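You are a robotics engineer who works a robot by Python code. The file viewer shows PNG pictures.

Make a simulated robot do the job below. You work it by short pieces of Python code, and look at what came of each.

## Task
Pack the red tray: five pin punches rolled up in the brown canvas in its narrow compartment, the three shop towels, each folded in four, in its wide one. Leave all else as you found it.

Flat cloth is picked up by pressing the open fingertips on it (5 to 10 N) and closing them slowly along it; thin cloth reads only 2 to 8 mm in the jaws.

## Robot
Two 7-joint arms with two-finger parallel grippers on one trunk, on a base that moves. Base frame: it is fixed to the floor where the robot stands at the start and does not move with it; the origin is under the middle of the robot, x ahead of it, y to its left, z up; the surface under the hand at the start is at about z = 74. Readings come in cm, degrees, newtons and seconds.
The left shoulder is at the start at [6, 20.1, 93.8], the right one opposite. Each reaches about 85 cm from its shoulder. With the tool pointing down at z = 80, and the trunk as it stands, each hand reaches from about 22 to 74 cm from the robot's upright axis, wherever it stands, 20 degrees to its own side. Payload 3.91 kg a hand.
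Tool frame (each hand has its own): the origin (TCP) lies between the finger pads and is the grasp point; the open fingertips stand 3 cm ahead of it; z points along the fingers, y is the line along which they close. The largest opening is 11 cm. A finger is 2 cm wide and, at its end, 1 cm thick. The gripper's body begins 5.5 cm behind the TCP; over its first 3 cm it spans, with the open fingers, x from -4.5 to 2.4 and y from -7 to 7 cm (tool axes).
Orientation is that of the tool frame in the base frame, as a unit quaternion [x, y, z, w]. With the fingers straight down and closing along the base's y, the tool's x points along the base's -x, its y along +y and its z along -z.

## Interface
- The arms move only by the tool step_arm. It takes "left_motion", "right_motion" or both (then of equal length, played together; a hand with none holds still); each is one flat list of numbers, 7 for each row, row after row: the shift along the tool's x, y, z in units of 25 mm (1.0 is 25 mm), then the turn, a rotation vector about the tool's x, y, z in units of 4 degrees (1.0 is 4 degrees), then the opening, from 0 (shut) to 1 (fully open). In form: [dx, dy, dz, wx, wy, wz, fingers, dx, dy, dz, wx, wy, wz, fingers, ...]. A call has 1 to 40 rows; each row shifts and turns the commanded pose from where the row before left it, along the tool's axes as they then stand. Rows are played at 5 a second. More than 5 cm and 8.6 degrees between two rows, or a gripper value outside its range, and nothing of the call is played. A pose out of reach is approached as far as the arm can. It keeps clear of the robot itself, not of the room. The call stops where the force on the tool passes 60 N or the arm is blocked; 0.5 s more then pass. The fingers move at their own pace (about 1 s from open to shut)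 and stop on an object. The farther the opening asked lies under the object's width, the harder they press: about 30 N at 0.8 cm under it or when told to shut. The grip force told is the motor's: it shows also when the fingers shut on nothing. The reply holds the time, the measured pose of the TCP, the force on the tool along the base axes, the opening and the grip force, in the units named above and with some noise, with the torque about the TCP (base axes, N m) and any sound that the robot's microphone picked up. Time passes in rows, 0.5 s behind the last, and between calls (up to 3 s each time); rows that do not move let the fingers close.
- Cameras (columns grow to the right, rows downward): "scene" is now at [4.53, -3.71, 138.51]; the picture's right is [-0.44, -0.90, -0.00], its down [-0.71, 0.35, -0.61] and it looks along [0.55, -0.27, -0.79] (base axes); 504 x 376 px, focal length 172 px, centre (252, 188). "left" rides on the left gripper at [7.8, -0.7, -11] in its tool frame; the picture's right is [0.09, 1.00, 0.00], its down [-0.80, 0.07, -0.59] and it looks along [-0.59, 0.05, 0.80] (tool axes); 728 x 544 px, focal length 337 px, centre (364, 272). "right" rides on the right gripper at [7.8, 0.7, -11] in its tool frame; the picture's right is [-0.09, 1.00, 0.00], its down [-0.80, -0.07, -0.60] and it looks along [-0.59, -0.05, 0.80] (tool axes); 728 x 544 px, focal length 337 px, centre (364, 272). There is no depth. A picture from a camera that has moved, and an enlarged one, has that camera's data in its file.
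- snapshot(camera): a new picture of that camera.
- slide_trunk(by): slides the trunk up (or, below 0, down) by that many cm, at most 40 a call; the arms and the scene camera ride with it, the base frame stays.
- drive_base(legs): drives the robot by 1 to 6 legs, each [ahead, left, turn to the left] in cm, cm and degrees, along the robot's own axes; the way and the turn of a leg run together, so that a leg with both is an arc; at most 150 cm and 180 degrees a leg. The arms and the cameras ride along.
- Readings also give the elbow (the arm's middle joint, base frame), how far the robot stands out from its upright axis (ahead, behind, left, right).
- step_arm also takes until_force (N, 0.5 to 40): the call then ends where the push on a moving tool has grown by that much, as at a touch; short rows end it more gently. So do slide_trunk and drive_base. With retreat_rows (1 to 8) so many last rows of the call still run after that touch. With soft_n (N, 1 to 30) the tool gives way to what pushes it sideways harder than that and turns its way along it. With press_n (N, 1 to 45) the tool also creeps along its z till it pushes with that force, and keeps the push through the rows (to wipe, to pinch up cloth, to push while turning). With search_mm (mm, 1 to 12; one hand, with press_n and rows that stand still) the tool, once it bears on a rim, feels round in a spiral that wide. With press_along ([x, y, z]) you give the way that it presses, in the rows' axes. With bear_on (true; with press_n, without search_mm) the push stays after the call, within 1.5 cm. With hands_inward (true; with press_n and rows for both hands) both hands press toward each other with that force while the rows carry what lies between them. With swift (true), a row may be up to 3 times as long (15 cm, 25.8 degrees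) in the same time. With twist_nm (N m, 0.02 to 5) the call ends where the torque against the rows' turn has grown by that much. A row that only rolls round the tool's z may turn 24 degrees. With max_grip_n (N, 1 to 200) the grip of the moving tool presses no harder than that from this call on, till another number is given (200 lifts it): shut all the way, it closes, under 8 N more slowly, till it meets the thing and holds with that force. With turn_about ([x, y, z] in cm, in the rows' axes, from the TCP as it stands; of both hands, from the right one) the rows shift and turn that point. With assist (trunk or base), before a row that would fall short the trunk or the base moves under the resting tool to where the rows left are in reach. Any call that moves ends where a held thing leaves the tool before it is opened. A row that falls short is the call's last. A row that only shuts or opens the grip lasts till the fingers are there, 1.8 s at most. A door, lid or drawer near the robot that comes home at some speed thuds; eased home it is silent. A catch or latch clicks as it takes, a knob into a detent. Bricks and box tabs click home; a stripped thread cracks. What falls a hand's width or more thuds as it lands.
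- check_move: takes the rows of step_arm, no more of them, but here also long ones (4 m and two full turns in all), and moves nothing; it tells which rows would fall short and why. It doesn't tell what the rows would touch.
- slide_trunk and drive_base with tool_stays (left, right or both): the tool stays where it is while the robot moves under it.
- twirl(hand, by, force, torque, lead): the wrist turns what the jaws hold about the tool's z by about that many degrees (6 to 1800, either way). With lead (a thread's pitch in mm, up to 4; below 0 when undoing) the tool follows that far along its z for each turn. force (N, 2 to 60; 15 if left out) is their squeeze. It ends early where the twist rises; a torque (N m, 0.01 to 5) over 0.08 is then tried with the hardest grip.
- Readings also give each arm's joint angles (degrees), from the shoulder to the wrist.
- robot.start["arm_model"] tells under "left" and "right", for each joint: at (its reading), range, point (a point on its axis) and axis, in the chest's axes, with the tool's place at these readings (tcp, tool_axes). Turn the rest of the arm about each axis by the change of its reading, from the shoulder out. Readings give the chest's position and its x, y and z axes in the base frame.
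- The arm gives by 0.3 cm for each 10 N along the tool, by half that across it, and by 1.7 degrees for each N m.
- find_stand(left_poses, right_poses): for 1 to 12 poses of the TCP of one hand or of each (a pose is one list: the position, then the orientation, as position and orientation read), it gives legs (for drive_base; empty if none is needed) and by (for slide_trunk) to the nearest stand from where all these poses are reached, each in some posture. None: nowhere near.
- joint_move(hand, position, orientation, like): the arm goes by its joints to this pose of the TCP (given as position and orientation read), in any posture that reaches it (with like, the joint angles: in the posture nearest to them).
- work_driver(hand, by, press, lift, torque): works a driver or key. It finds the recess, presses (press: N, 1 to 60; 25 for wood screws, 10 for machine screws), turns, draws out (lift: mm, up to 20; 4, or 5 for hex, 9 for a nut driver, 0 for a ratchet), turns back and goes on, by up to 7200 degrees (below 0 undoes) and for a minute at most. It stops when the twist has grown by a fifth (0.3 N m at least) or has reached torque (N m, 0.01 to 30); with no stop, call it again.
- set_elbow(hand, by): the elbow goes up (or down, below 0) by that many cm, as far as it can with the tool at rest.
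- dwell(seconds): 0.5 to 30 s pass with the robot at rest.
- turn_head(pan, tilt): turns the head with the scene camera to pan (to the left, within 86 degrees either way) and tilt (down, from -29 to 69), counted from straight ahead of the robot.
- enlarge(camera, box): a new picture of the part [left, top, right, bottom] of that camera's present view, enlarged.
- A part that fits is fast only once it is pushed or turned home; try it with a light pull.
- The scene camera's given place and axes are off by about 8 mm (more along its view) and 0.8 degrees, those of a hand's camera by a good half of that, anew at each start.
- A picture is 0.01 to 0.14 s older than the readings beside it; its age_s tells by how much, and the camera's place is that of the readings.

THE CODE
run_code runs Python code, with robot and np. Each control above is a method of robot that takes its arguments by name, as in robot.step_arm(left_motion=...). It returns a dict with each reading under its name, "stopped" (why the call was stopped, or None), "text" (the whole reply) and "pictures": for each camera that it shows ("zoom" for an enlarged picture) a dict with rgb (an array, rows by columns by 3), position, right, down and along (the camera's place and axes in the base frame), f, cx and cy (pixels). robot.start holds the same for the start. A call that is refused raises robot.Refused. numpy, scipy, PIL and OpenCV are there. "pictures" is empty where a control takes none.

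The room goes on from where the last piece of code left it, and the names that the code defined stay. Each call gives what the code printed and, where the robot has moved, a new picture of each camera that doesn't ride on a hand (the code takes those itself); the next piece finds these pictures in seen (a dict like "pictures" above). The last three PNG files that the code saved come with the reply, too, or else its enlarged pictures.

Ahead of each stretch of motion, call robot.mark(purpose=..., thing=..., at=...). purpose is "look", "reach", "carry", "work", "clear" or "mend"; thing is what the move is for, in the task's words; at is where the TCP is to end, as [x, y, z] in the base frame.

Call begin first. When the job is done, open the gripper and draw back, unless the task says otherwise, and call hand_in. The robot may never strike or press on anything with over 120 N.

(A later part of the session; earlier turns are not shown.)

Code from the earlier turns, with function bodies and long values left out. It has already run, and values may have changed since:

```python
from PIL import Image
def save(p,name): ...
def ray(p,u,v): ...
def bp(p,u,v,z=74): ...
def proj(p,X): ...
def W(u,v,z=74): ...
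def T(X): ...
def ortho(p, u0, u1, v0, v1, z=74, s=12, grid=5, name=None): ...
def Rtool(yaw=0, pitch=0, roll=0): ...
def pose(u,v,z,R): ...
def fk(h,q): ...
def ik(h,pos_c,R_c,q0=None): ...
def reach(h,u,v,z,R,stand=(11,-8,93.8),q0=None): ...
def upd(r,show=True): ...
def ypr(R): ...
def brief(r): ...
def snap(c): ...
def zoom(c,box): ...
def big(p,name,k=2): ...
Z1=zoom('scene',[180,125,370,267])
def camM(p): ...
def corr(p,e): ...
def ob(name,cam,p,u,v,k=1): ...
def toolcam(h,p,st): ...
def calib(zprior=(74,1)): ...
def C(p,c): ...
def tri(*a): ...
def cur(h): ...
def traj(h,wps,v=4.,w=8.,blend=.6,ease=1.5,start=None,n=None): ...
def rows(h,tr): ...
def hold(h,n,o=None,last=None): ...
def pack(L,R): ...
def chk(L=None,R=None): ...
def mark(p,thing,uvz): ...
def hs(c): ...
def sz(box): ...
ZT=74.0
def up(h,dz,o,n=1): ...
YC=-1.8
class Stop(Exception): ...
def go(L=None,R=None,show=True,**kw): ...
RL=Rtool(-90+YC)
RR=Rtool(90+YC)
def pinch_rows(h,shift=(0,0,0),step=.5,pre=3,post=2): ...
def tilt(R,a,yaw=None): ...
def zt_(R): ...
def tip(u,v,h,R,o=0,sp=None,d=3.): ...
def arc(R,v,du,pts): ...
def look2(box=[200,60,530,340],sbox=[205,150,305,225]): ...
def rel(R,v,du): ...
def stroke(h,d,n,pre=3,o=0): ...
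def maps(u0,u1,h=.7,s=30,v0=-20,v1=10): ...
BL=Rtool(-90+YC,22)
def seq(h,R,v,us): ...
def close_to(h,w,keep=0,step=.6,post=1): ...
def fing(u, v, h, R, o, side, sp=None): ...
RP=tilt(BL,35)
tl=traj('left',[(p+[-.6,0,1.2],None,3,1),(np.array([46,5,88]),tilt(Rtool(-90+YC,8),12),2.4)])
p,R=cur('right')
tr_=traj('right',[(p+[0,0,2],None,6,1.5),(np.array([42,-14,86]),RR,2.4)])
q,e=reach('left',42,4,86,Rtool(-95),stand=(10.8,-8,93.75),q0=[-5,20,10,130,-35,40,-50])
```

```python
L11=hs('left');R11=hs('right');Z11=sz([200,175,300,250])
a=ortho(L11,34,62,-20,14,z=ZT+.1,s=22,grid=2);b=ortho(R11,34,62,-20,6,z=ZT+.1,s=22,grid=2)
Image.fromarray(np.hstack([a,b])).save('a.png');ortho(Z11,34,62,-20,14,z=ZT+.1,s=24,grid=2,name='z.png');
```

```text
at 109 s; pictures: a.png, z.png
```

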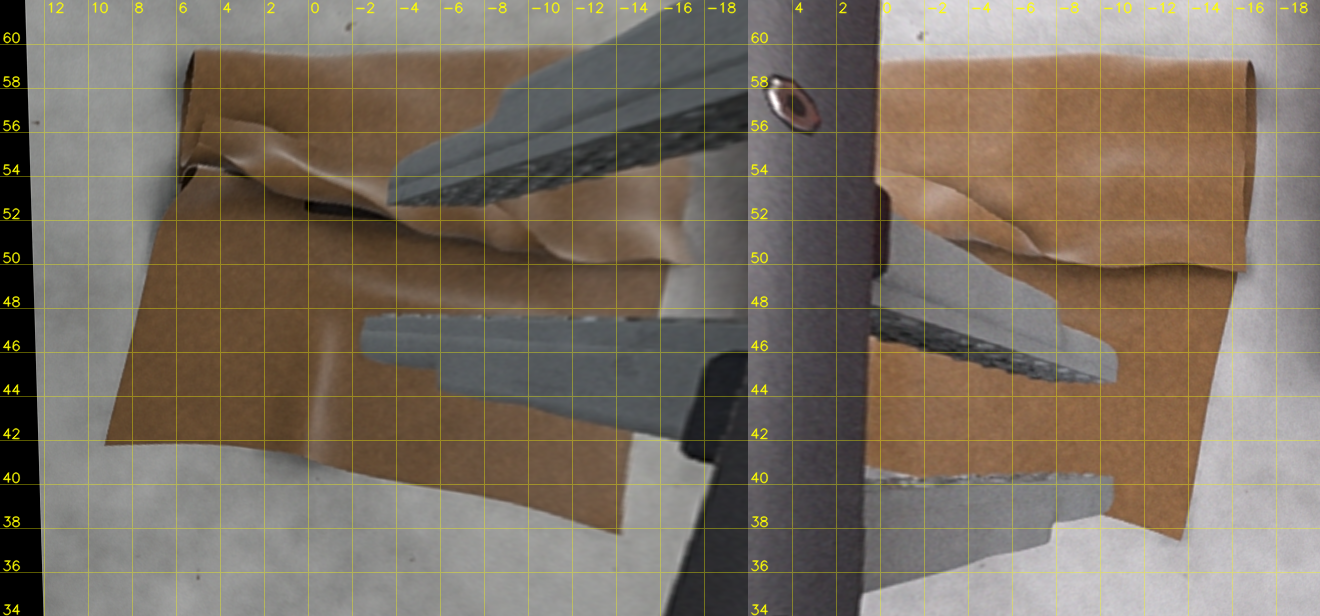

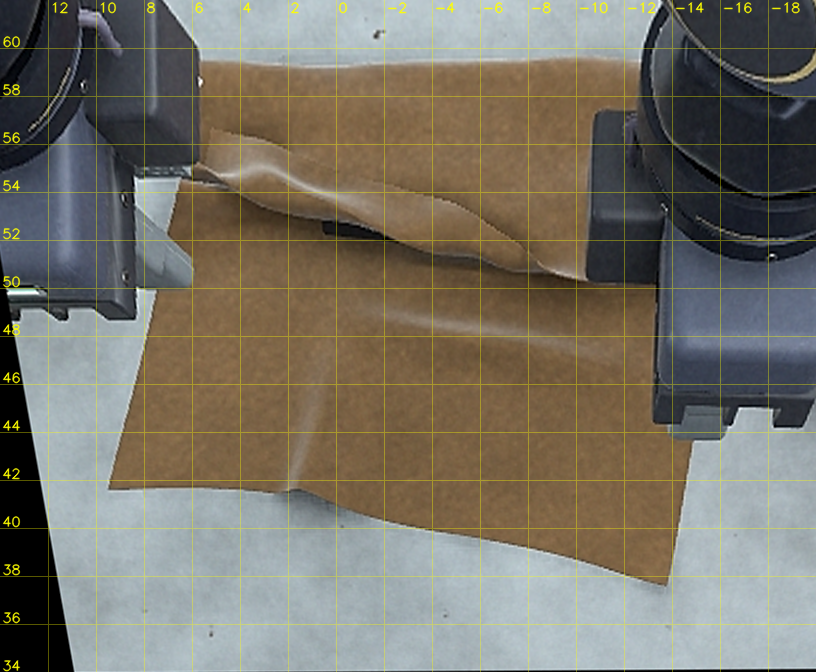

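```python
mark('reach','brown canvas',(43.2,5,77.2))
RLn=Rtool(-91);RRn=Rtool(78)
r=upd(robot.joint_move(hand='left',position=[float(x) for x in W(43.3,5,85)],orientation=[float(x) for x in RLn.as_quat()],like=[-11,14,16,126,-27,53,-49]))
if not r['stopped']:
    tl=traj('left',[((43.3,5,78.6),RLn,2.5,2)]);tr_=traj('right',[((40.2,-10.3,81),RRn,2.5,3),((40.15,-10.3,78.6),RRn,2.5,1.5)])
    chk(tl,tr_);go(tl,tr_)
    Lx=hs('left');Rx=hs('right')
    a=ortho(Lx,34,50,-2,12,z=ZT+.1,s=36,grid=1);b=ortho(Rx,34,50,-18,-4,z=ZT+.1,s=36,grid=1)
    Image.fromarray(np.hstack([a,b])).save('a.png')
```

```text
t=112.8 stop=None
 left: uvz=[43.29  5.07 85.  ] z=[-0. -0. -1.] y=[ 1.   -0.02 -0.  ] F=[ 0.4  0.5 -0.3] w=2.4 g=0.1 q=[-9, 15, 15, 126, -28, 52, -47]
 right: uvz=[ 42.05 -14.07  85.97] z=[-0.    0.01 -1.  ] y=[-1.    0.03  0.  ] F=[0.2 0.4 0.3] w=2.44 g=0.0 q=[-16, 21, 21, 122, -28, 54, -31] 
  [] chest z 93.74
6 rows: every row is in reach
t=114.3 stop=None
 left: uvz=[43.29  5.   78.66] z=[ 0.    0.01 -1.  ] y=[ 1.   -0.02  0.  ] F=[0.8 0.  0.2] w=2.4 g=0.1 q=[-10, 25, 10, 129, -38, 39, -39]
 right: uvz=[ 40.06 -10.31  78.62] z=[-0. -0. -1.] y=[-0.98  0.21  0.  ] F=[0.2 0.5 0.2] w=2.44 g=0.0 q=[-27, 34, 14, 126, -38, 41, -5] 
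  ["left joints allow a turn about the tool's z of: [160.0, -310.0]", "right joints allow a turn about the tool's z of: [260.0, -190.0]"] chest z 93.74
at 114 s; pictures: scene, a.png
```

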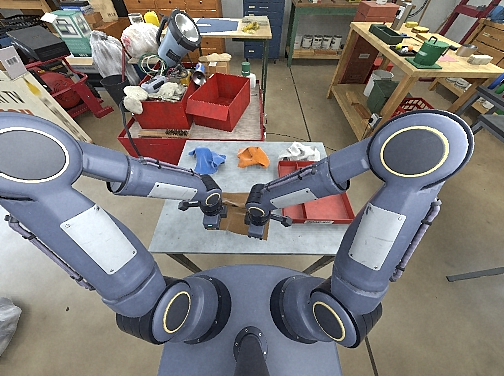

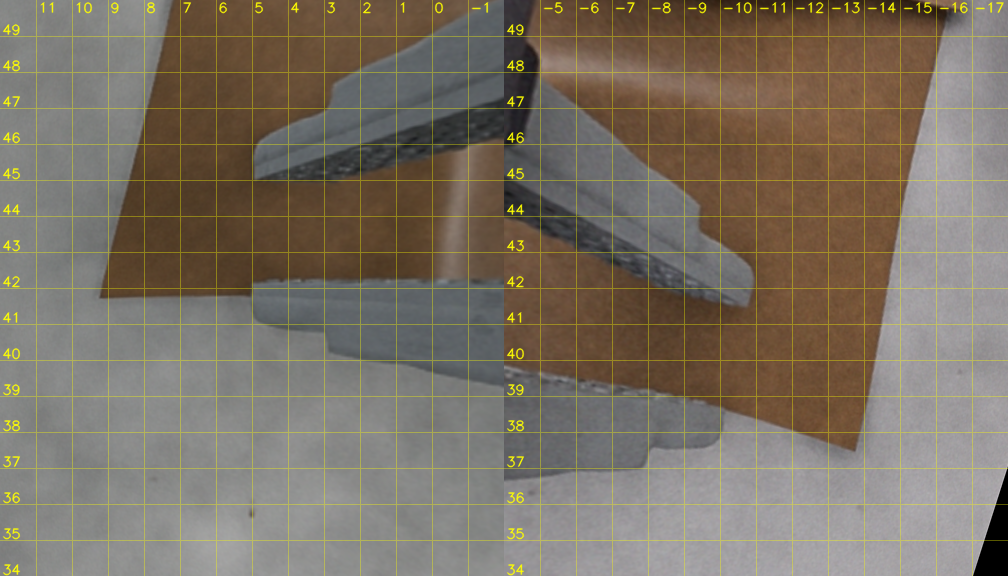

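```python
go(traj('left',[((43.3,5,77.2),RLn,2.5,1)],ease=1),traj('right',[((40.1,-10.3,77.2),RRn,2.5,1)],ease=1),show=False)
mark('work','brown canvas',(43.3,5,77.1))
r=go(pinch_rows('left',pre=2),pinch_rows('right',pre=2),press_n=7,max_grip_n=30)
look2([220,60,520,300],[200,175,300,250])
```

```text
t=123.1 stop=None
 left: uvz=[43.32  4.93 77.11] z=[ 0. -0. -1.] y=[ 1.   -0.01  0.  ] F=[0.8 0.4 7.1] w=0.16 g=29.9 q=[-11, 28, 8, 130, -41, 36, -37]
 right: uvz=[ 40.24 -10.26  77.13] z=[ 0.  0. -1.] y=[-0.98  0.2  -0.  ] F=[0.6 0.7 4.4] w=0.64 g=12.3 q=[-27, 37, 12, 126, -40, 37, -4] 
  ["left joints allow a turn about the tool's z of: [160.0, -310.0]", "right joints allow a turn about the tool's z of: [270.0, -190.0]"] chest z 93.74
at 123 s; pictures: scene, b.png, z.png
```

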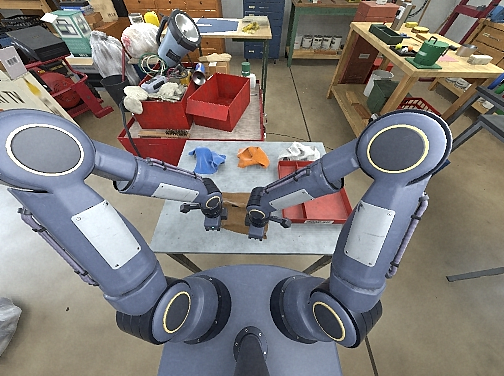

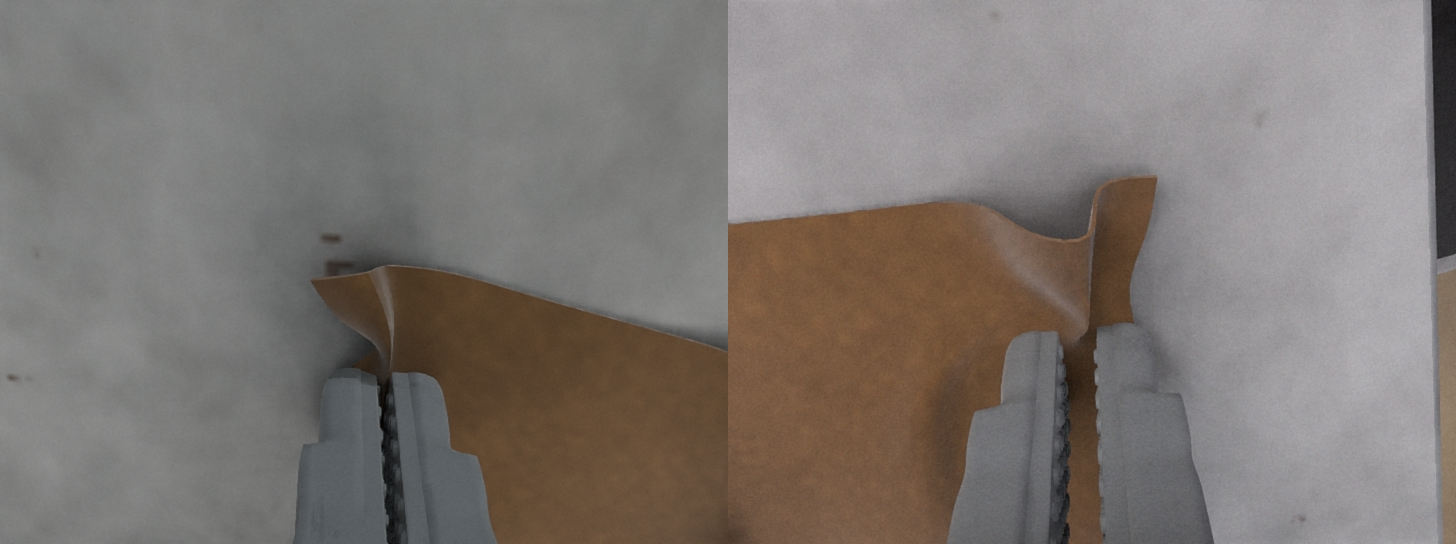

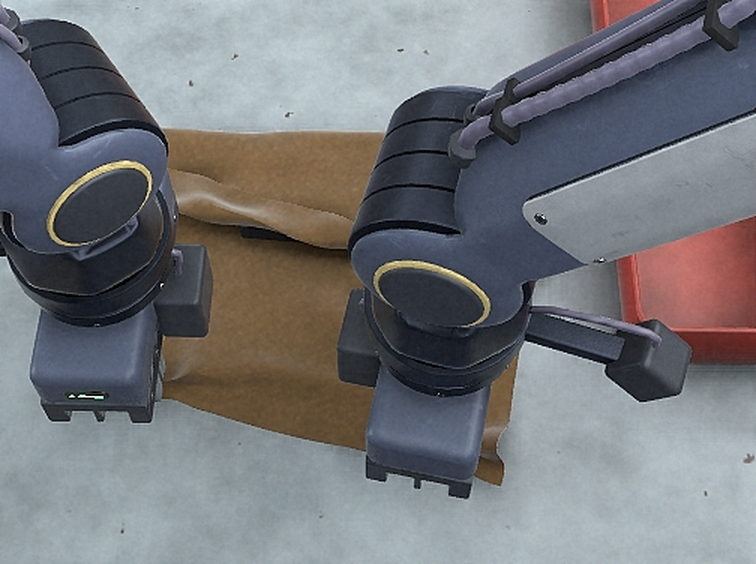

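```python
print(r['text'])
go(None,hold('right',2,0))
big(zoom('right',[320,170,440,300]),'c.png',1.3)
```

```text
clock: 123.1
left_position: [41.76, -12.53, 77.11]
left_orientation: [0.839, 0.545, -0.001, 0.002]
left_contact_force: [0.9, 0.1, 7.1]
left_mean force: [0.69, 0.25, 6.93]
left_ft_torque: [0.04, 0.17, -0.01]
left_gripper_width: 0.16
left_grip_force: 29.9
left_joint angles: [-10.7, 27.8, 7.8, 129.8, -41.0, 35.9, -36.8]
left_elbow: [37.5, 5.5, 122.8]
right_position: [32.94, -25.28, 77.13]
right_orientation: [-0.463, 0.886, 0.001, 0.002]
right_contact_force: [0.8, 0.4, 4.4]
right_mean force: [0.27, 0.42, 7.02]
right_ft_torque: [-0.01, -0.02, 0.01]
right_gripper_width: 0.64
right_grip_force: 12.3
right_joint angles: [-27.0, 36.6, 12.3, 126.3, -39.9, 37.4, -4.5]
right_elbow: [20.7, -40.1, 122.4]
left joints allow a turn about the tool's z of: [160.0, -310.0]
right joints allow a turn about the tool's z of: [270.0, -190.0]
trunk travel left (down, up): [-38.1, 20.9]
robot x, y, heading: [6.76, -11.63, -23.1]
stands out: [38.0, 29.0, 35.0, 30.0]
chest position: [6.95, -11.49, 93.74]
chest axes: [[0.9202, -0.3914, -0.0011], [0.3914, 0.9202, -0.0003], [0.0011, -0.0002, 1.0]]
head pan, tilt: [0.1, 55.0]
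t=123.6 stop=None
 left: uvz=[43.32  4.93 77.11] z=[ 0. -0. -1.] y=[ 1.   -0.01  0.  ] F=[0.7 0.6 7.6] w=0.16 g=30.3 q=[-11, 28, 8, 130, -41, 36, -37]
 right: uvz=[ 40.24 -10.26  77.13] z=[ 0.  0. -1.] y=[-0.98  0.2  -0.  ] F=[0.4 0.7 6.9] w=0.64 g=11.9 q=[-27, 37, 12, 126, -40, 37, -4] 
  ["right joints allow a turn about the tool's z of: [270.0, -190.0]"] chest z 93.74
at 124 s; pictures: scene, c.png
```

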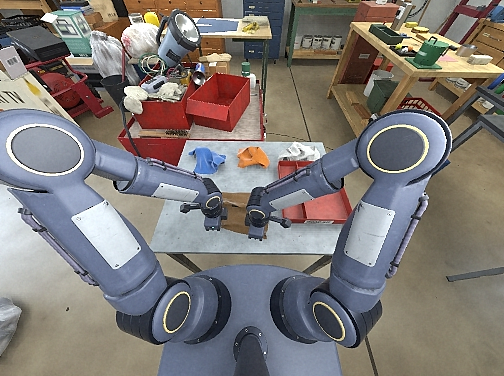

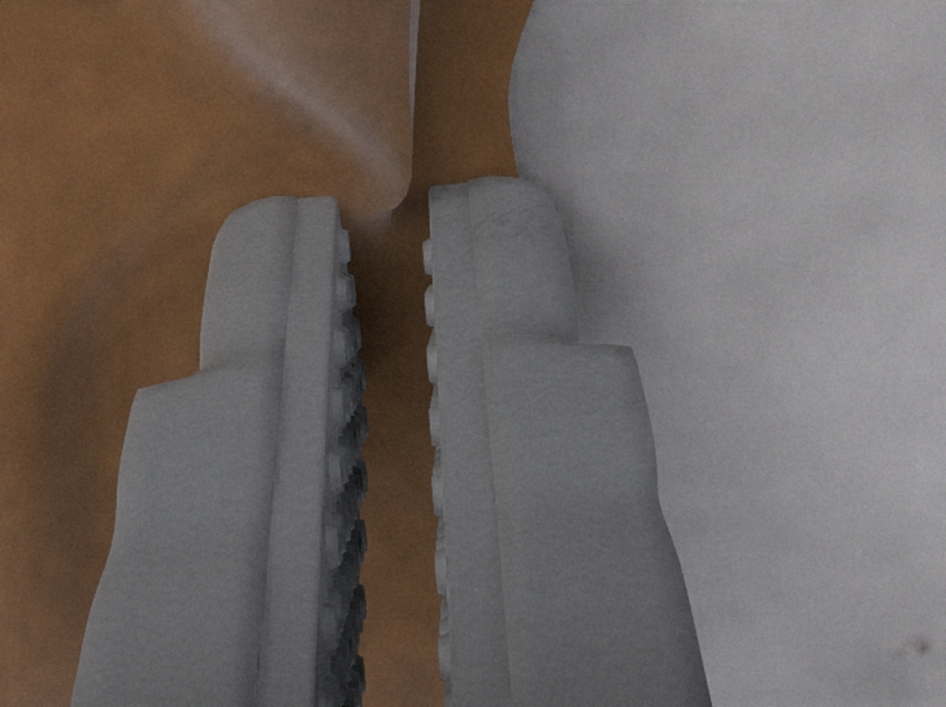

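```python
mark('mend','brown canvas',(41.0,-10.4,77.1))
go(None,traj('right',[((40.3,-10.3,77.9),RRn,.7,.6),((41.0,-10.45,77.9),RRn,3.5),((41.0,-10.45,77.2),RRn,3.5,.5)],blend=.3),show=False)
r=go(None,pinch_rows('right',pre=2),press_n=8,max_grip_n=30)
big(zoom('right',[280,100,480,300]),'c.png',1.3)
```

```text
t=133.7 stop=None
 left: uvz=[43.32  4.93 77.11] z=[ 0. -0. -1.] y=[ 1.   -0.01  0.  ] F=[1.2 0.4 3.7] w=0.16 g=30.1 q=[-11, 28, 8, 130, -41, 36, -37]
 right: uvz=[ 40.89 -10.45  77.11] z=[ 0.  0. -1.] y=[-0.98  0.21 -0.  ] F=[-1.4  0.8 13. ] w=0.88 g=15.9 q=[-26, 37, 12, 126, -40, 38, -5] 
  ["right joints allow a turn about the tool's z of: [270.0, -190.0]"] chest z 93.74
at 134 s; pictures: scene, c.png
```

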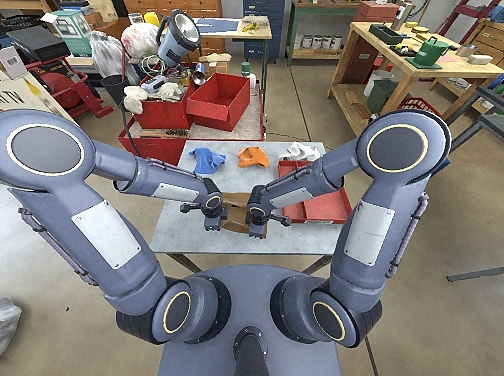

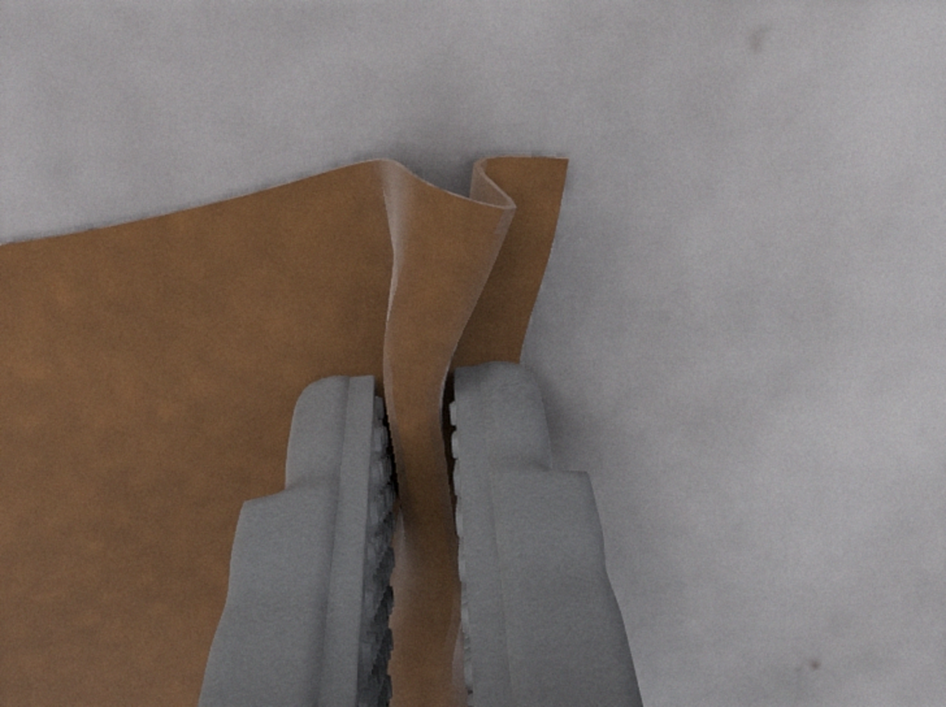

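```python
tl=traj('left',[((43.2,4.9,78.2),None,0,.7),((38.4,3.1,78.4),RL,0,.9)],n=9)
tr_=traj('right',[((40.8,-10.5,78.2),None,0,.7),((39.4,-12.7,78.4),RR,0,.5)],n=9)
mark('work','brown canvas',tl[-1][0]);chk(tl,tr_);go(tl,tr_)
Z12=sz([200,175,300,250]);ortho(Z12,34,62,-20,14,z=ZT+.6,s=24,grid=2,name='z.png')
Lx=hs('left');Rx=hs('right');Image.fromarray(np.hstack([Lx['rgb'],Rx['rgb']])).save('b.png')
```

```text
9 rows: every row is in reach
t=136.5 stop=None
 left: uvz=[38.44  3.12 78.2 ] z=[-0.01 -0.   -1.  ] y=[ 1.   -0.03 -0.  ] F=[ 1.2 -0.1  0.1] w=0.16 g=29.7 q=[-16, 24, 10, 137, -40, 36, -30]
 right: uvz=[ 39.44 -12.73  78.14] z=[-0. -0. -1.] y=[-1.    0.03  0.  ] F=[ 0.9  0.6 -0.2] w=0.84 g=16.2 q=[-22, 32, 15, 130, -40, 39, -16] 
  ["left joints allow a turn about the tool's z of: [170.0, -310.0]", "right joints allow a turn about the tool's z of: [280.0, -180.0]"] chest z 93.73
at 137 s; pictures: scene, z.png, b.png
```

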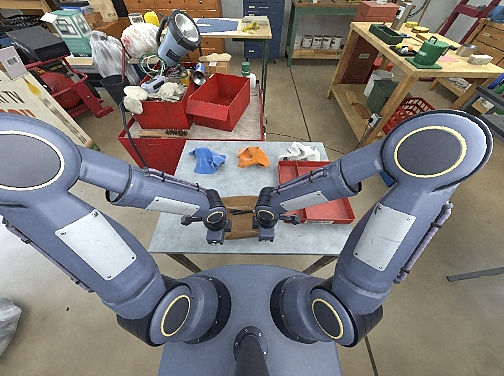

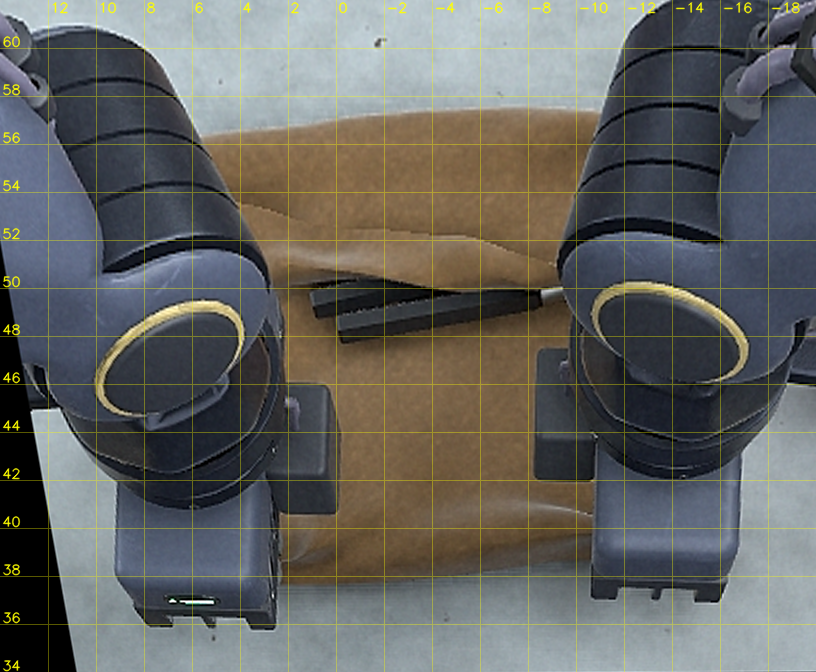

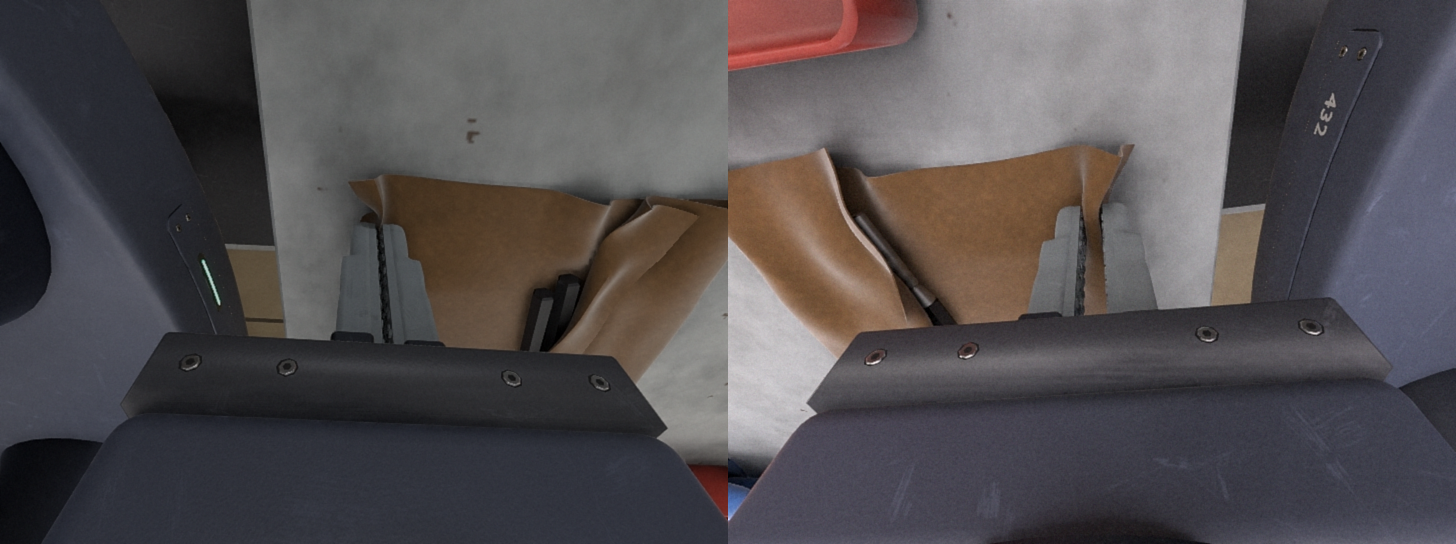

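```python
def arc2(R,v,Rad,angs,uc=50.8):
    return [tip(uc-Rad*k*np.cos(np.radians(a)),v,Rad*k*np.sin(np.radians(a))+.2,R) for a,k in angs]
angs=[(20,.99),(40,.98),(60,.98),(80,1.0),(95,1.0)]
tl=traj('left',arc2(RL,2.9,12.4,angs),v=2,n=13);tr_=traj('right',arc2(RR,-12.9,11.4,angs),v=2,n=13)
mark('work','brown canvas',tl[-1][0]);go(tl,tr_)
look2([200,0,560,340],[200,160,300,235])
```

```text
t=139.6 stop=None
 left: uvz=[51.78  2.93 89.6 ] z=[ 0.01  0.01 -1.  ] y=[ 1.   -0.03  0.01] F=[ 0.3 -0.4 -0.5] w=0.16 g=30.0 q=[-11, 23, 15, 105, -27, 64, -52]
 right: uvz=[ 51.76 -12.87  88.52] z=[ 0. -0. -1.] y=[-1.    0.03 -0.  ] F=[-0.1  0.6 -0.1] w=0.84 g=14.8 q=[-14, 30, 19, 102, -30, 64, -39] 
  ["left joints allow a turn about the tool's z of: [150.0, -300.0]", "right joints allow a turn about the tool's z of: [290.0, -160.0]"] chest z 93.73
at 140 s; pictures: scene, b.png, z.png
```

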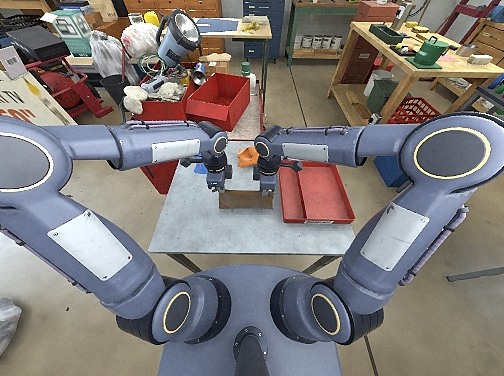

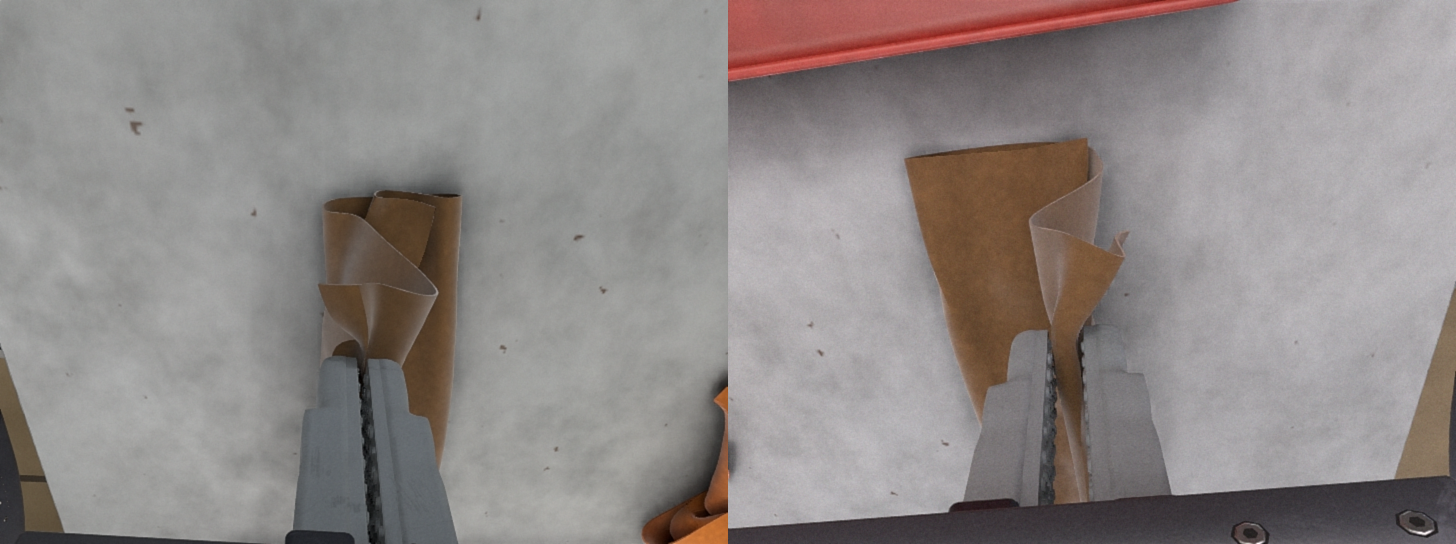

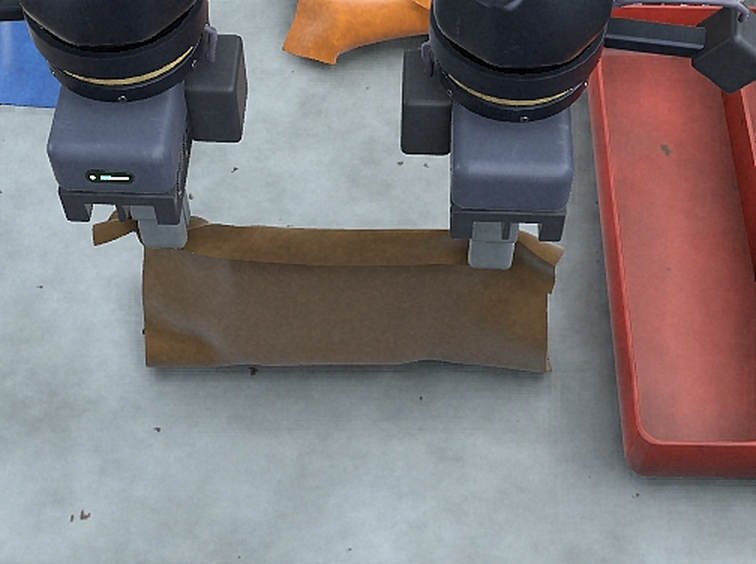

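```python
Lx=hs('left');Rx=hs('right');Z13=sz([200,160,300,235])
a=ortho(Lx,44,64,-6,10,z=ZT+.6,s=28,grid=2);b=ortho(Rx,44,64,-20,-4,z=ZT+.6,s=28,grid=2)
Image.fromarray(np.hstack([a,b])).save('a.png');ortho(Z13,44,64,-20,10,z=ZT+.6,s=28,grid=2,name='z.png');
```

```text
at 140 s; pictures: a.png, z.png
```

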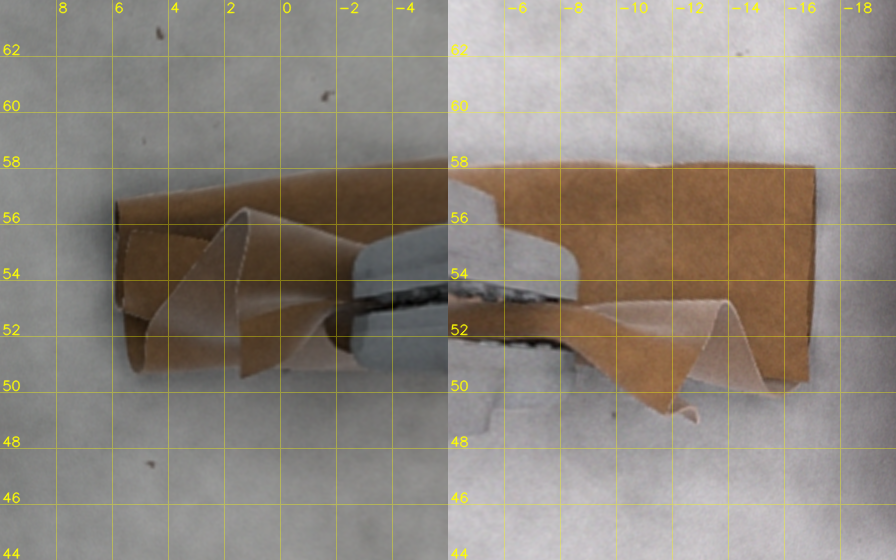

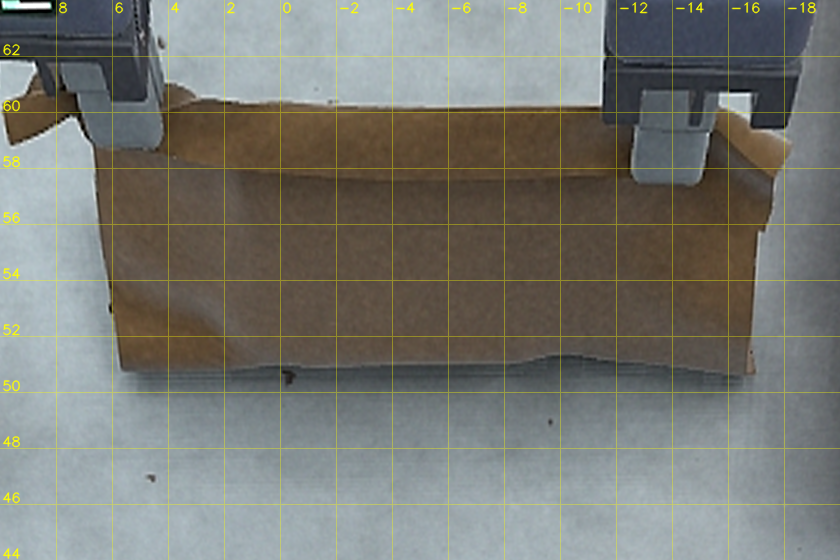

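```python
def arc3(R,v,Rad):
    o=[tip(51.5+Rad*np.cos(np.radians(a)),v-.03*Rad*np.cos(np.radians(a)),1.5+Rad*np.sin(np.radians(a)),tilt(R,t)) for a,t in[(70,-6),(50,-12),(30,-18),(12,-23)]]
    return o+[tip(51.5+Rad-.3,v-.35,1.0,tilt(R,-25),0,1)]
tl=traj('left',arc3(RL,2.9,11.1),v=2,n=13);tr_=traj('right',arc3(RR,-12.9,10.1),v=2,n=13)
mark('work','brown canvas',tl[-1][0]);chk(tl,tr_);go(tl,tr_)
look2([200,0,560,340],[200,160,300,235])
```

```text
13 rows: every row is in reach
t=142.9 stop=None
 left: uvz=[63.57  2.41 77.62] z=[-0.42  0.01 -0.91] y=[ 0.91 -0.03 -0.42] F=[0.4 0.6 1.1] w=0.16 g=29.7 q=[-6, 63, 11, 60, -22, 88, -67]
 right: uvz=[ 62.58 -13.2   77.68] z=[-0.43  0.01 -0.9 ] y=[-0.9   0.02  0.43] F=[0.1 0.  0.1] w=0.84 g=15.2 q=[-7, 64, 16, 61, -23, 88, -58] 
  ["left joints allow a turn about the tool's z of: [120.0, -270.0]", "right joints allow a turn about the tool's z of: [260.0, -130.0]"] chest z 93.74
at 143 s; pictures: scene, b.png, z.png
```

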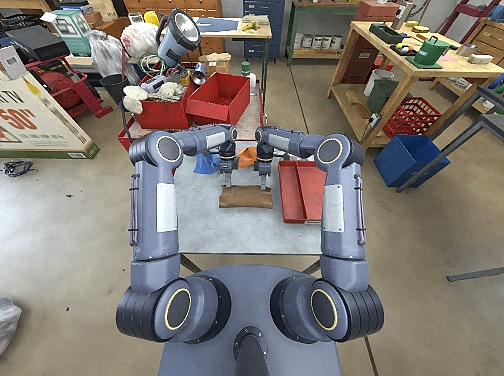

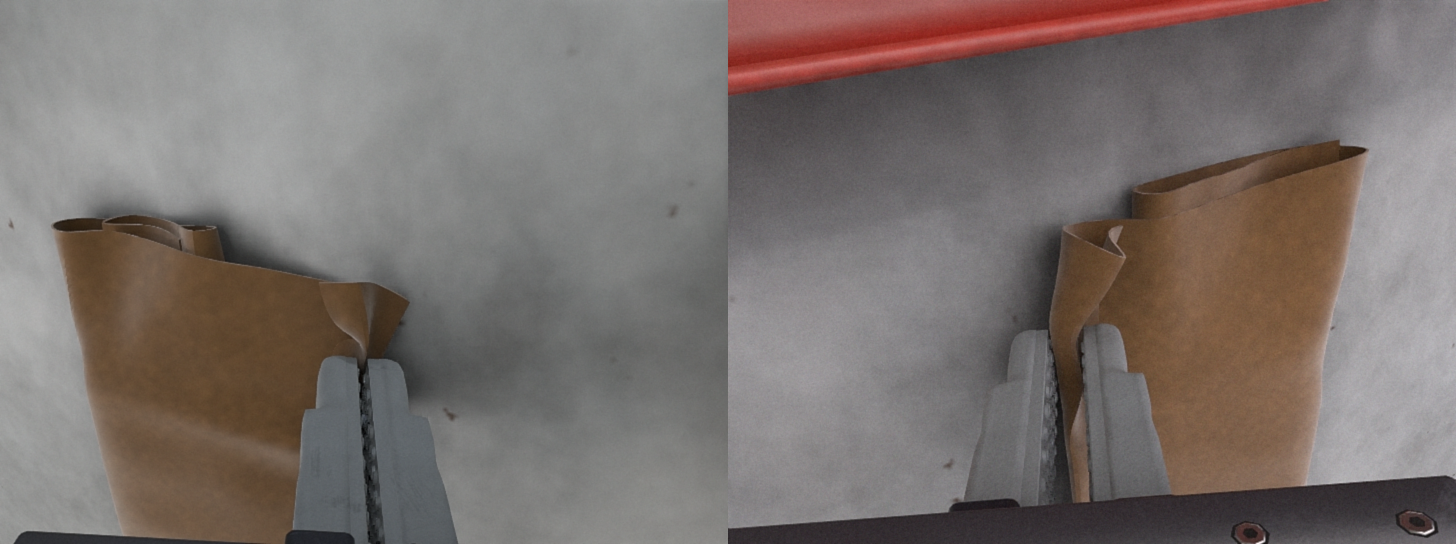

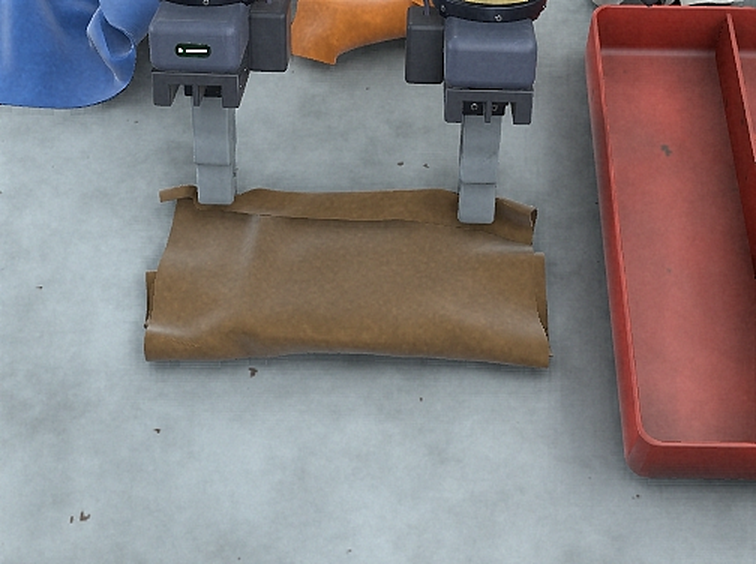

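```python
mark('clear','brown canvas',(64,-13,82))
pl,Rl=cur('left');pr,Rr=cur('right')
tl=[(pl+[0,0,.3],Rl,2.4)]*3;tr_=[(pr+[0,0,.3],Rr,2.6)]*3
go(tl,tr_,show=False)
mark('reach','canvas roll',(54.3,-4.4,77.1))
tl=traj('left',[(pl+[1.2,0,4],None,2.6,2.5),((62,16,88),Rtool(-45),3)])
tr_=traj('right',[(pr+[1.2,0,4],None,2.6,2.5),((56,-6,83.5),RR,9),((54.3,-4.4,81),RR,9,1.5)])
chk(tl,tr_);go(tl,tr_)
Rx=hs('right');Z14=sz([205,150,305,225]);big(Z14,'z.png',1.5)
ortho(Rx,44,68,-22,6,z=ZT+.8,s=28,grid=2,name='a.png')
ortho(C(Z1,'scene'),40,80,-50,-16,z=78,s=22,grid=2,name='b.png');
```

```text
10 rows: every row is in reach
t=147.0 stop=None
 left: uvz=[62.08 15.94 87.95] z=[-0. -0. -1.] y=[ 0.71  0.7  -0.  ] F=[0.5 0.4 0.6] w=2.96 g=0.0 q=[-2, 31, 1, 86, -22, 66, -34]
 right: uvz=[54.28 -4.46 80.99] z=[ 0.  0. -1.] y=[-1.    0.03 -0.  ] F=[-0.2  0.1  0.1] w=8.96 g=0.0 q=[-23, 47, 14, 94, -33, 56, -31] 
  ["left joints allow a turn about the tool's z of: [150.0, -260.0]", "right joints allow a turn about the tool's z of: [270.0, -160.0]"] chest z 93.73
at 147 s; pictures: scene, z.png, a.png, b.png
```

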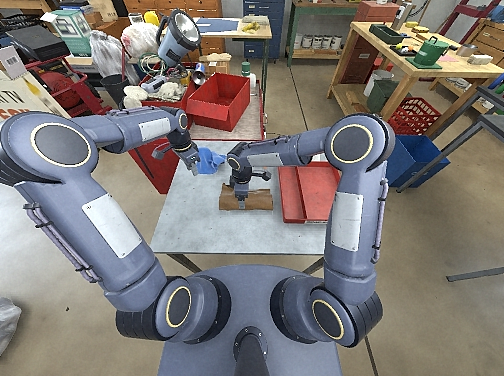

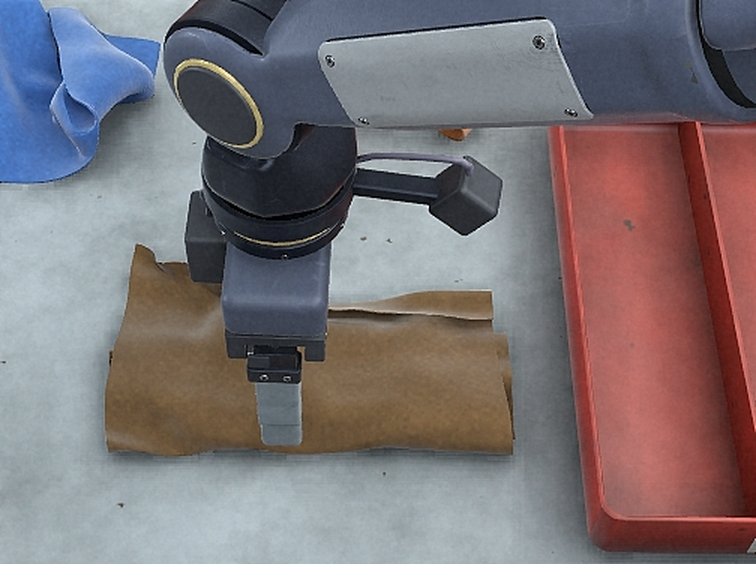

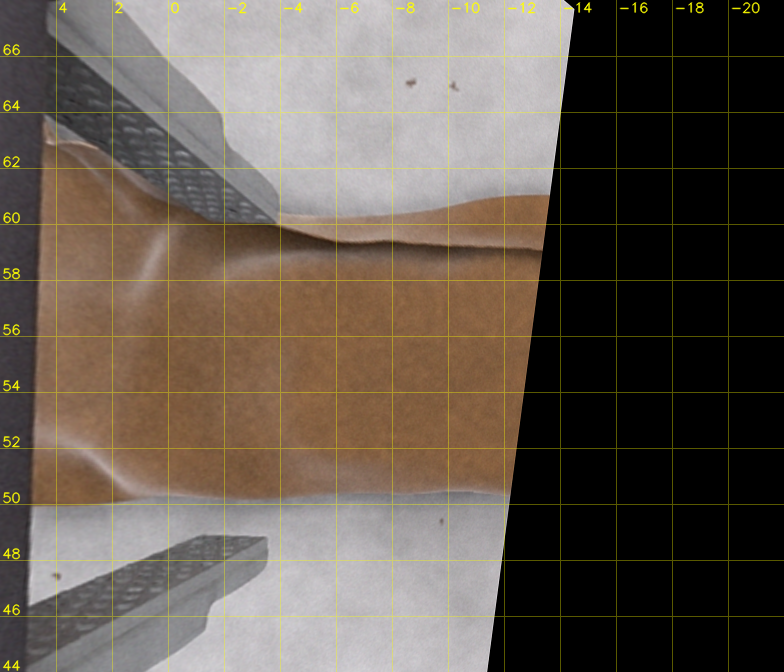

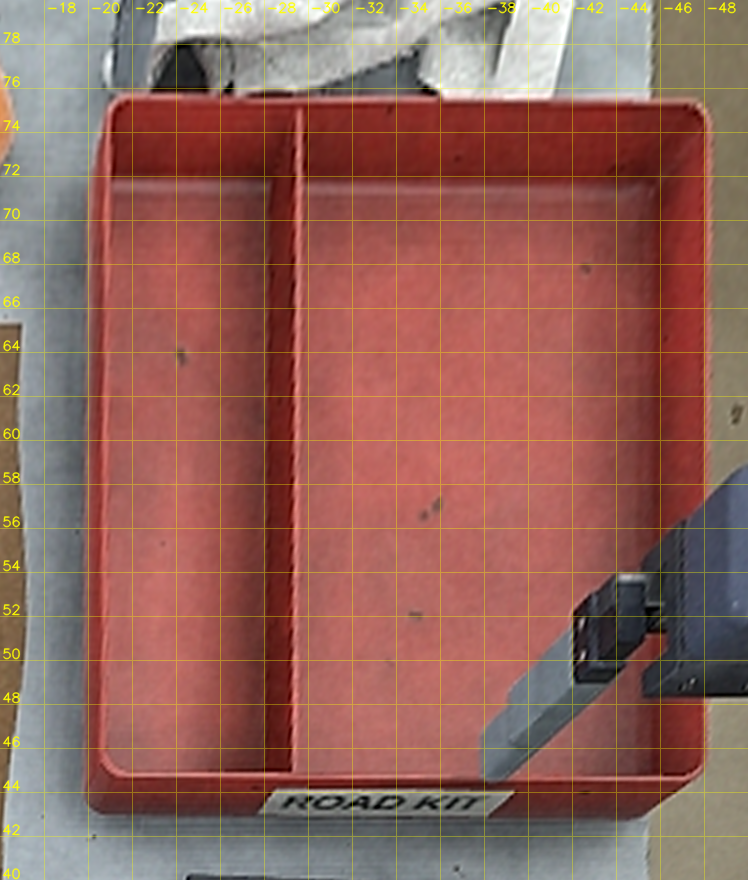

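```python
Lx=hs('left');big(Lx,'c.png',1.3)
ortho(Lx,46,68,-20,10,z=ZT+.3,s=30,grid=2,name='a.png')
ortho(sz([210,170,285,226]),46,68,-20,10,z=ZT+.3,s=30,grid=2,name='z.png');
```

```text
at 147 s; pictures: c.png, a.png, z.png
```

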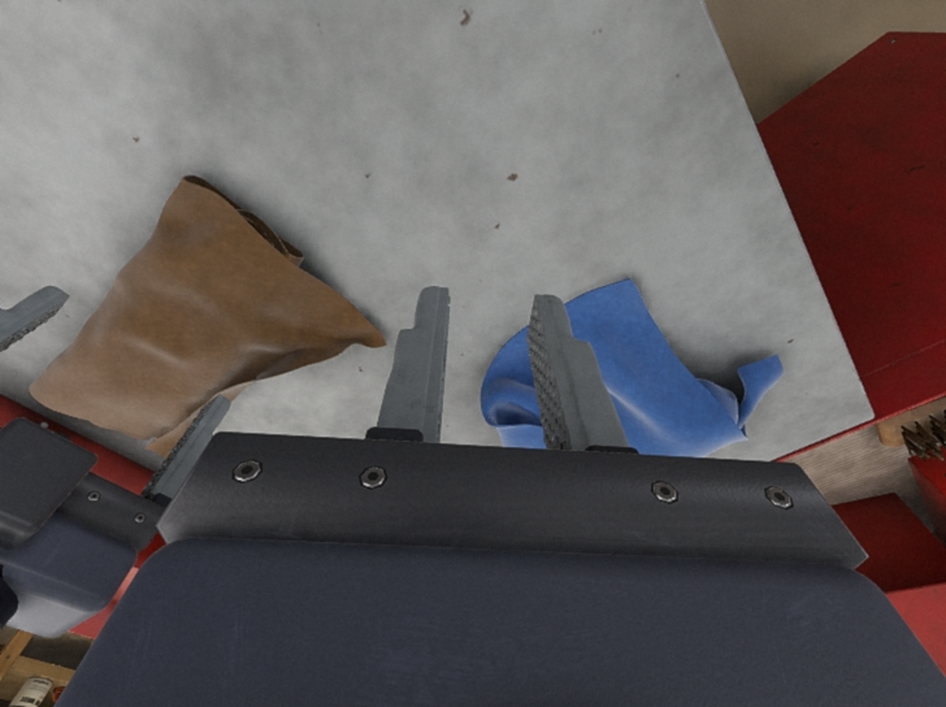

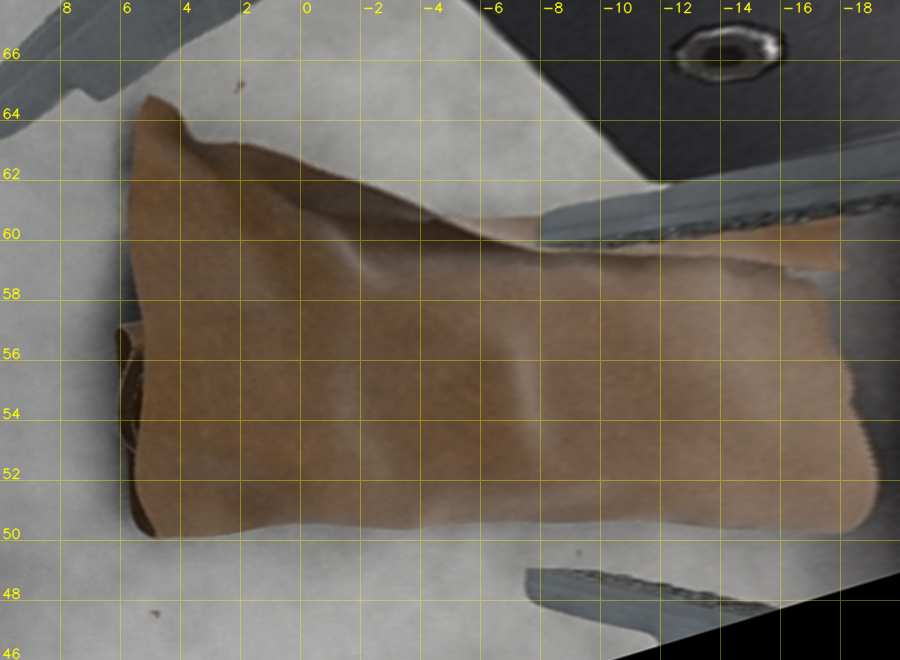

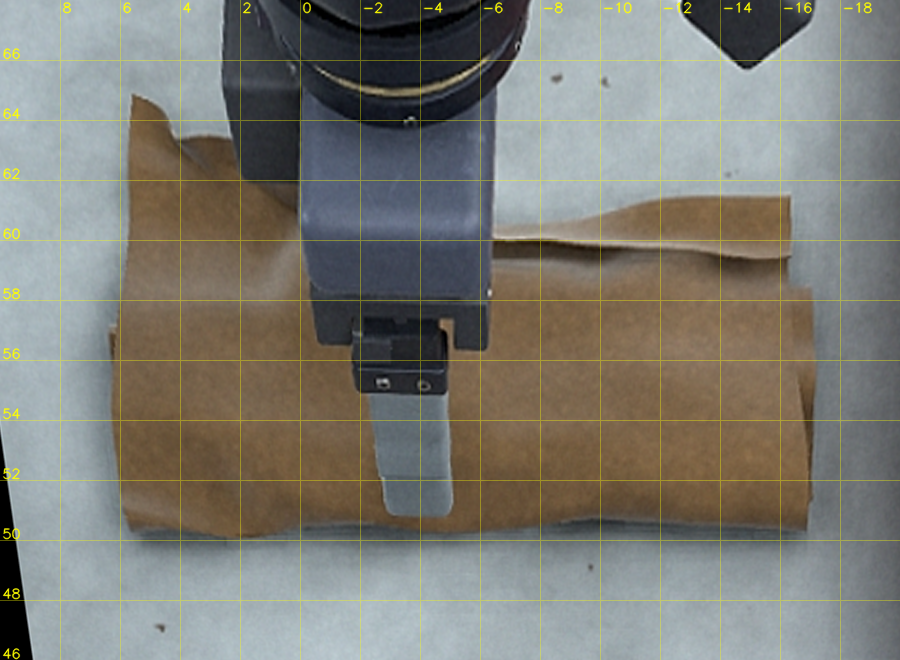

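```python
mark('mend','brown canvas',(62.3,2,77.5))
tl=traj('left',[((62.3,4,83),RL,3.5),((62.3,2,80.5),RL,3.5,2)])
tr_=traj('right',[((58,-9,82),RR,4),((60.5,-10.8,80.5),RR,3,2)])
chk(tl,tr_);go(tl,tr_)
look2([220,60,520,340],[210,160,285,216])
```

```text
9 rows: every row is in reach
t=149.7 stop=None
 left: uvz=[62.34  2.13 80.51] z=[ 0.  0. -1.] y=[ 1.   -0.03  0.  ] F=[0.6 0.6 0.4] w=3.48 g=0.2 q=[-9, 45, 10, 88, -31, 58, -57]
 right: uvz=[ 60.48 -10.86  80.45] z=[-0.  0. -1.] y=[-1.    0.03  0.  ] F=[ 0.4  0.5 -0.3] w=3.16 g=0.0 q=[-14, 48, 13, 87, -33, 59, -43] 
  ["left joints allow a turn about the tool's z of: [130.0, -290.0]", "right joints allow a turn about the tool's z of: [280.0, -140.0]"] chest z 93.73
at 150 s; pictures: scene, b.png, z.png
```

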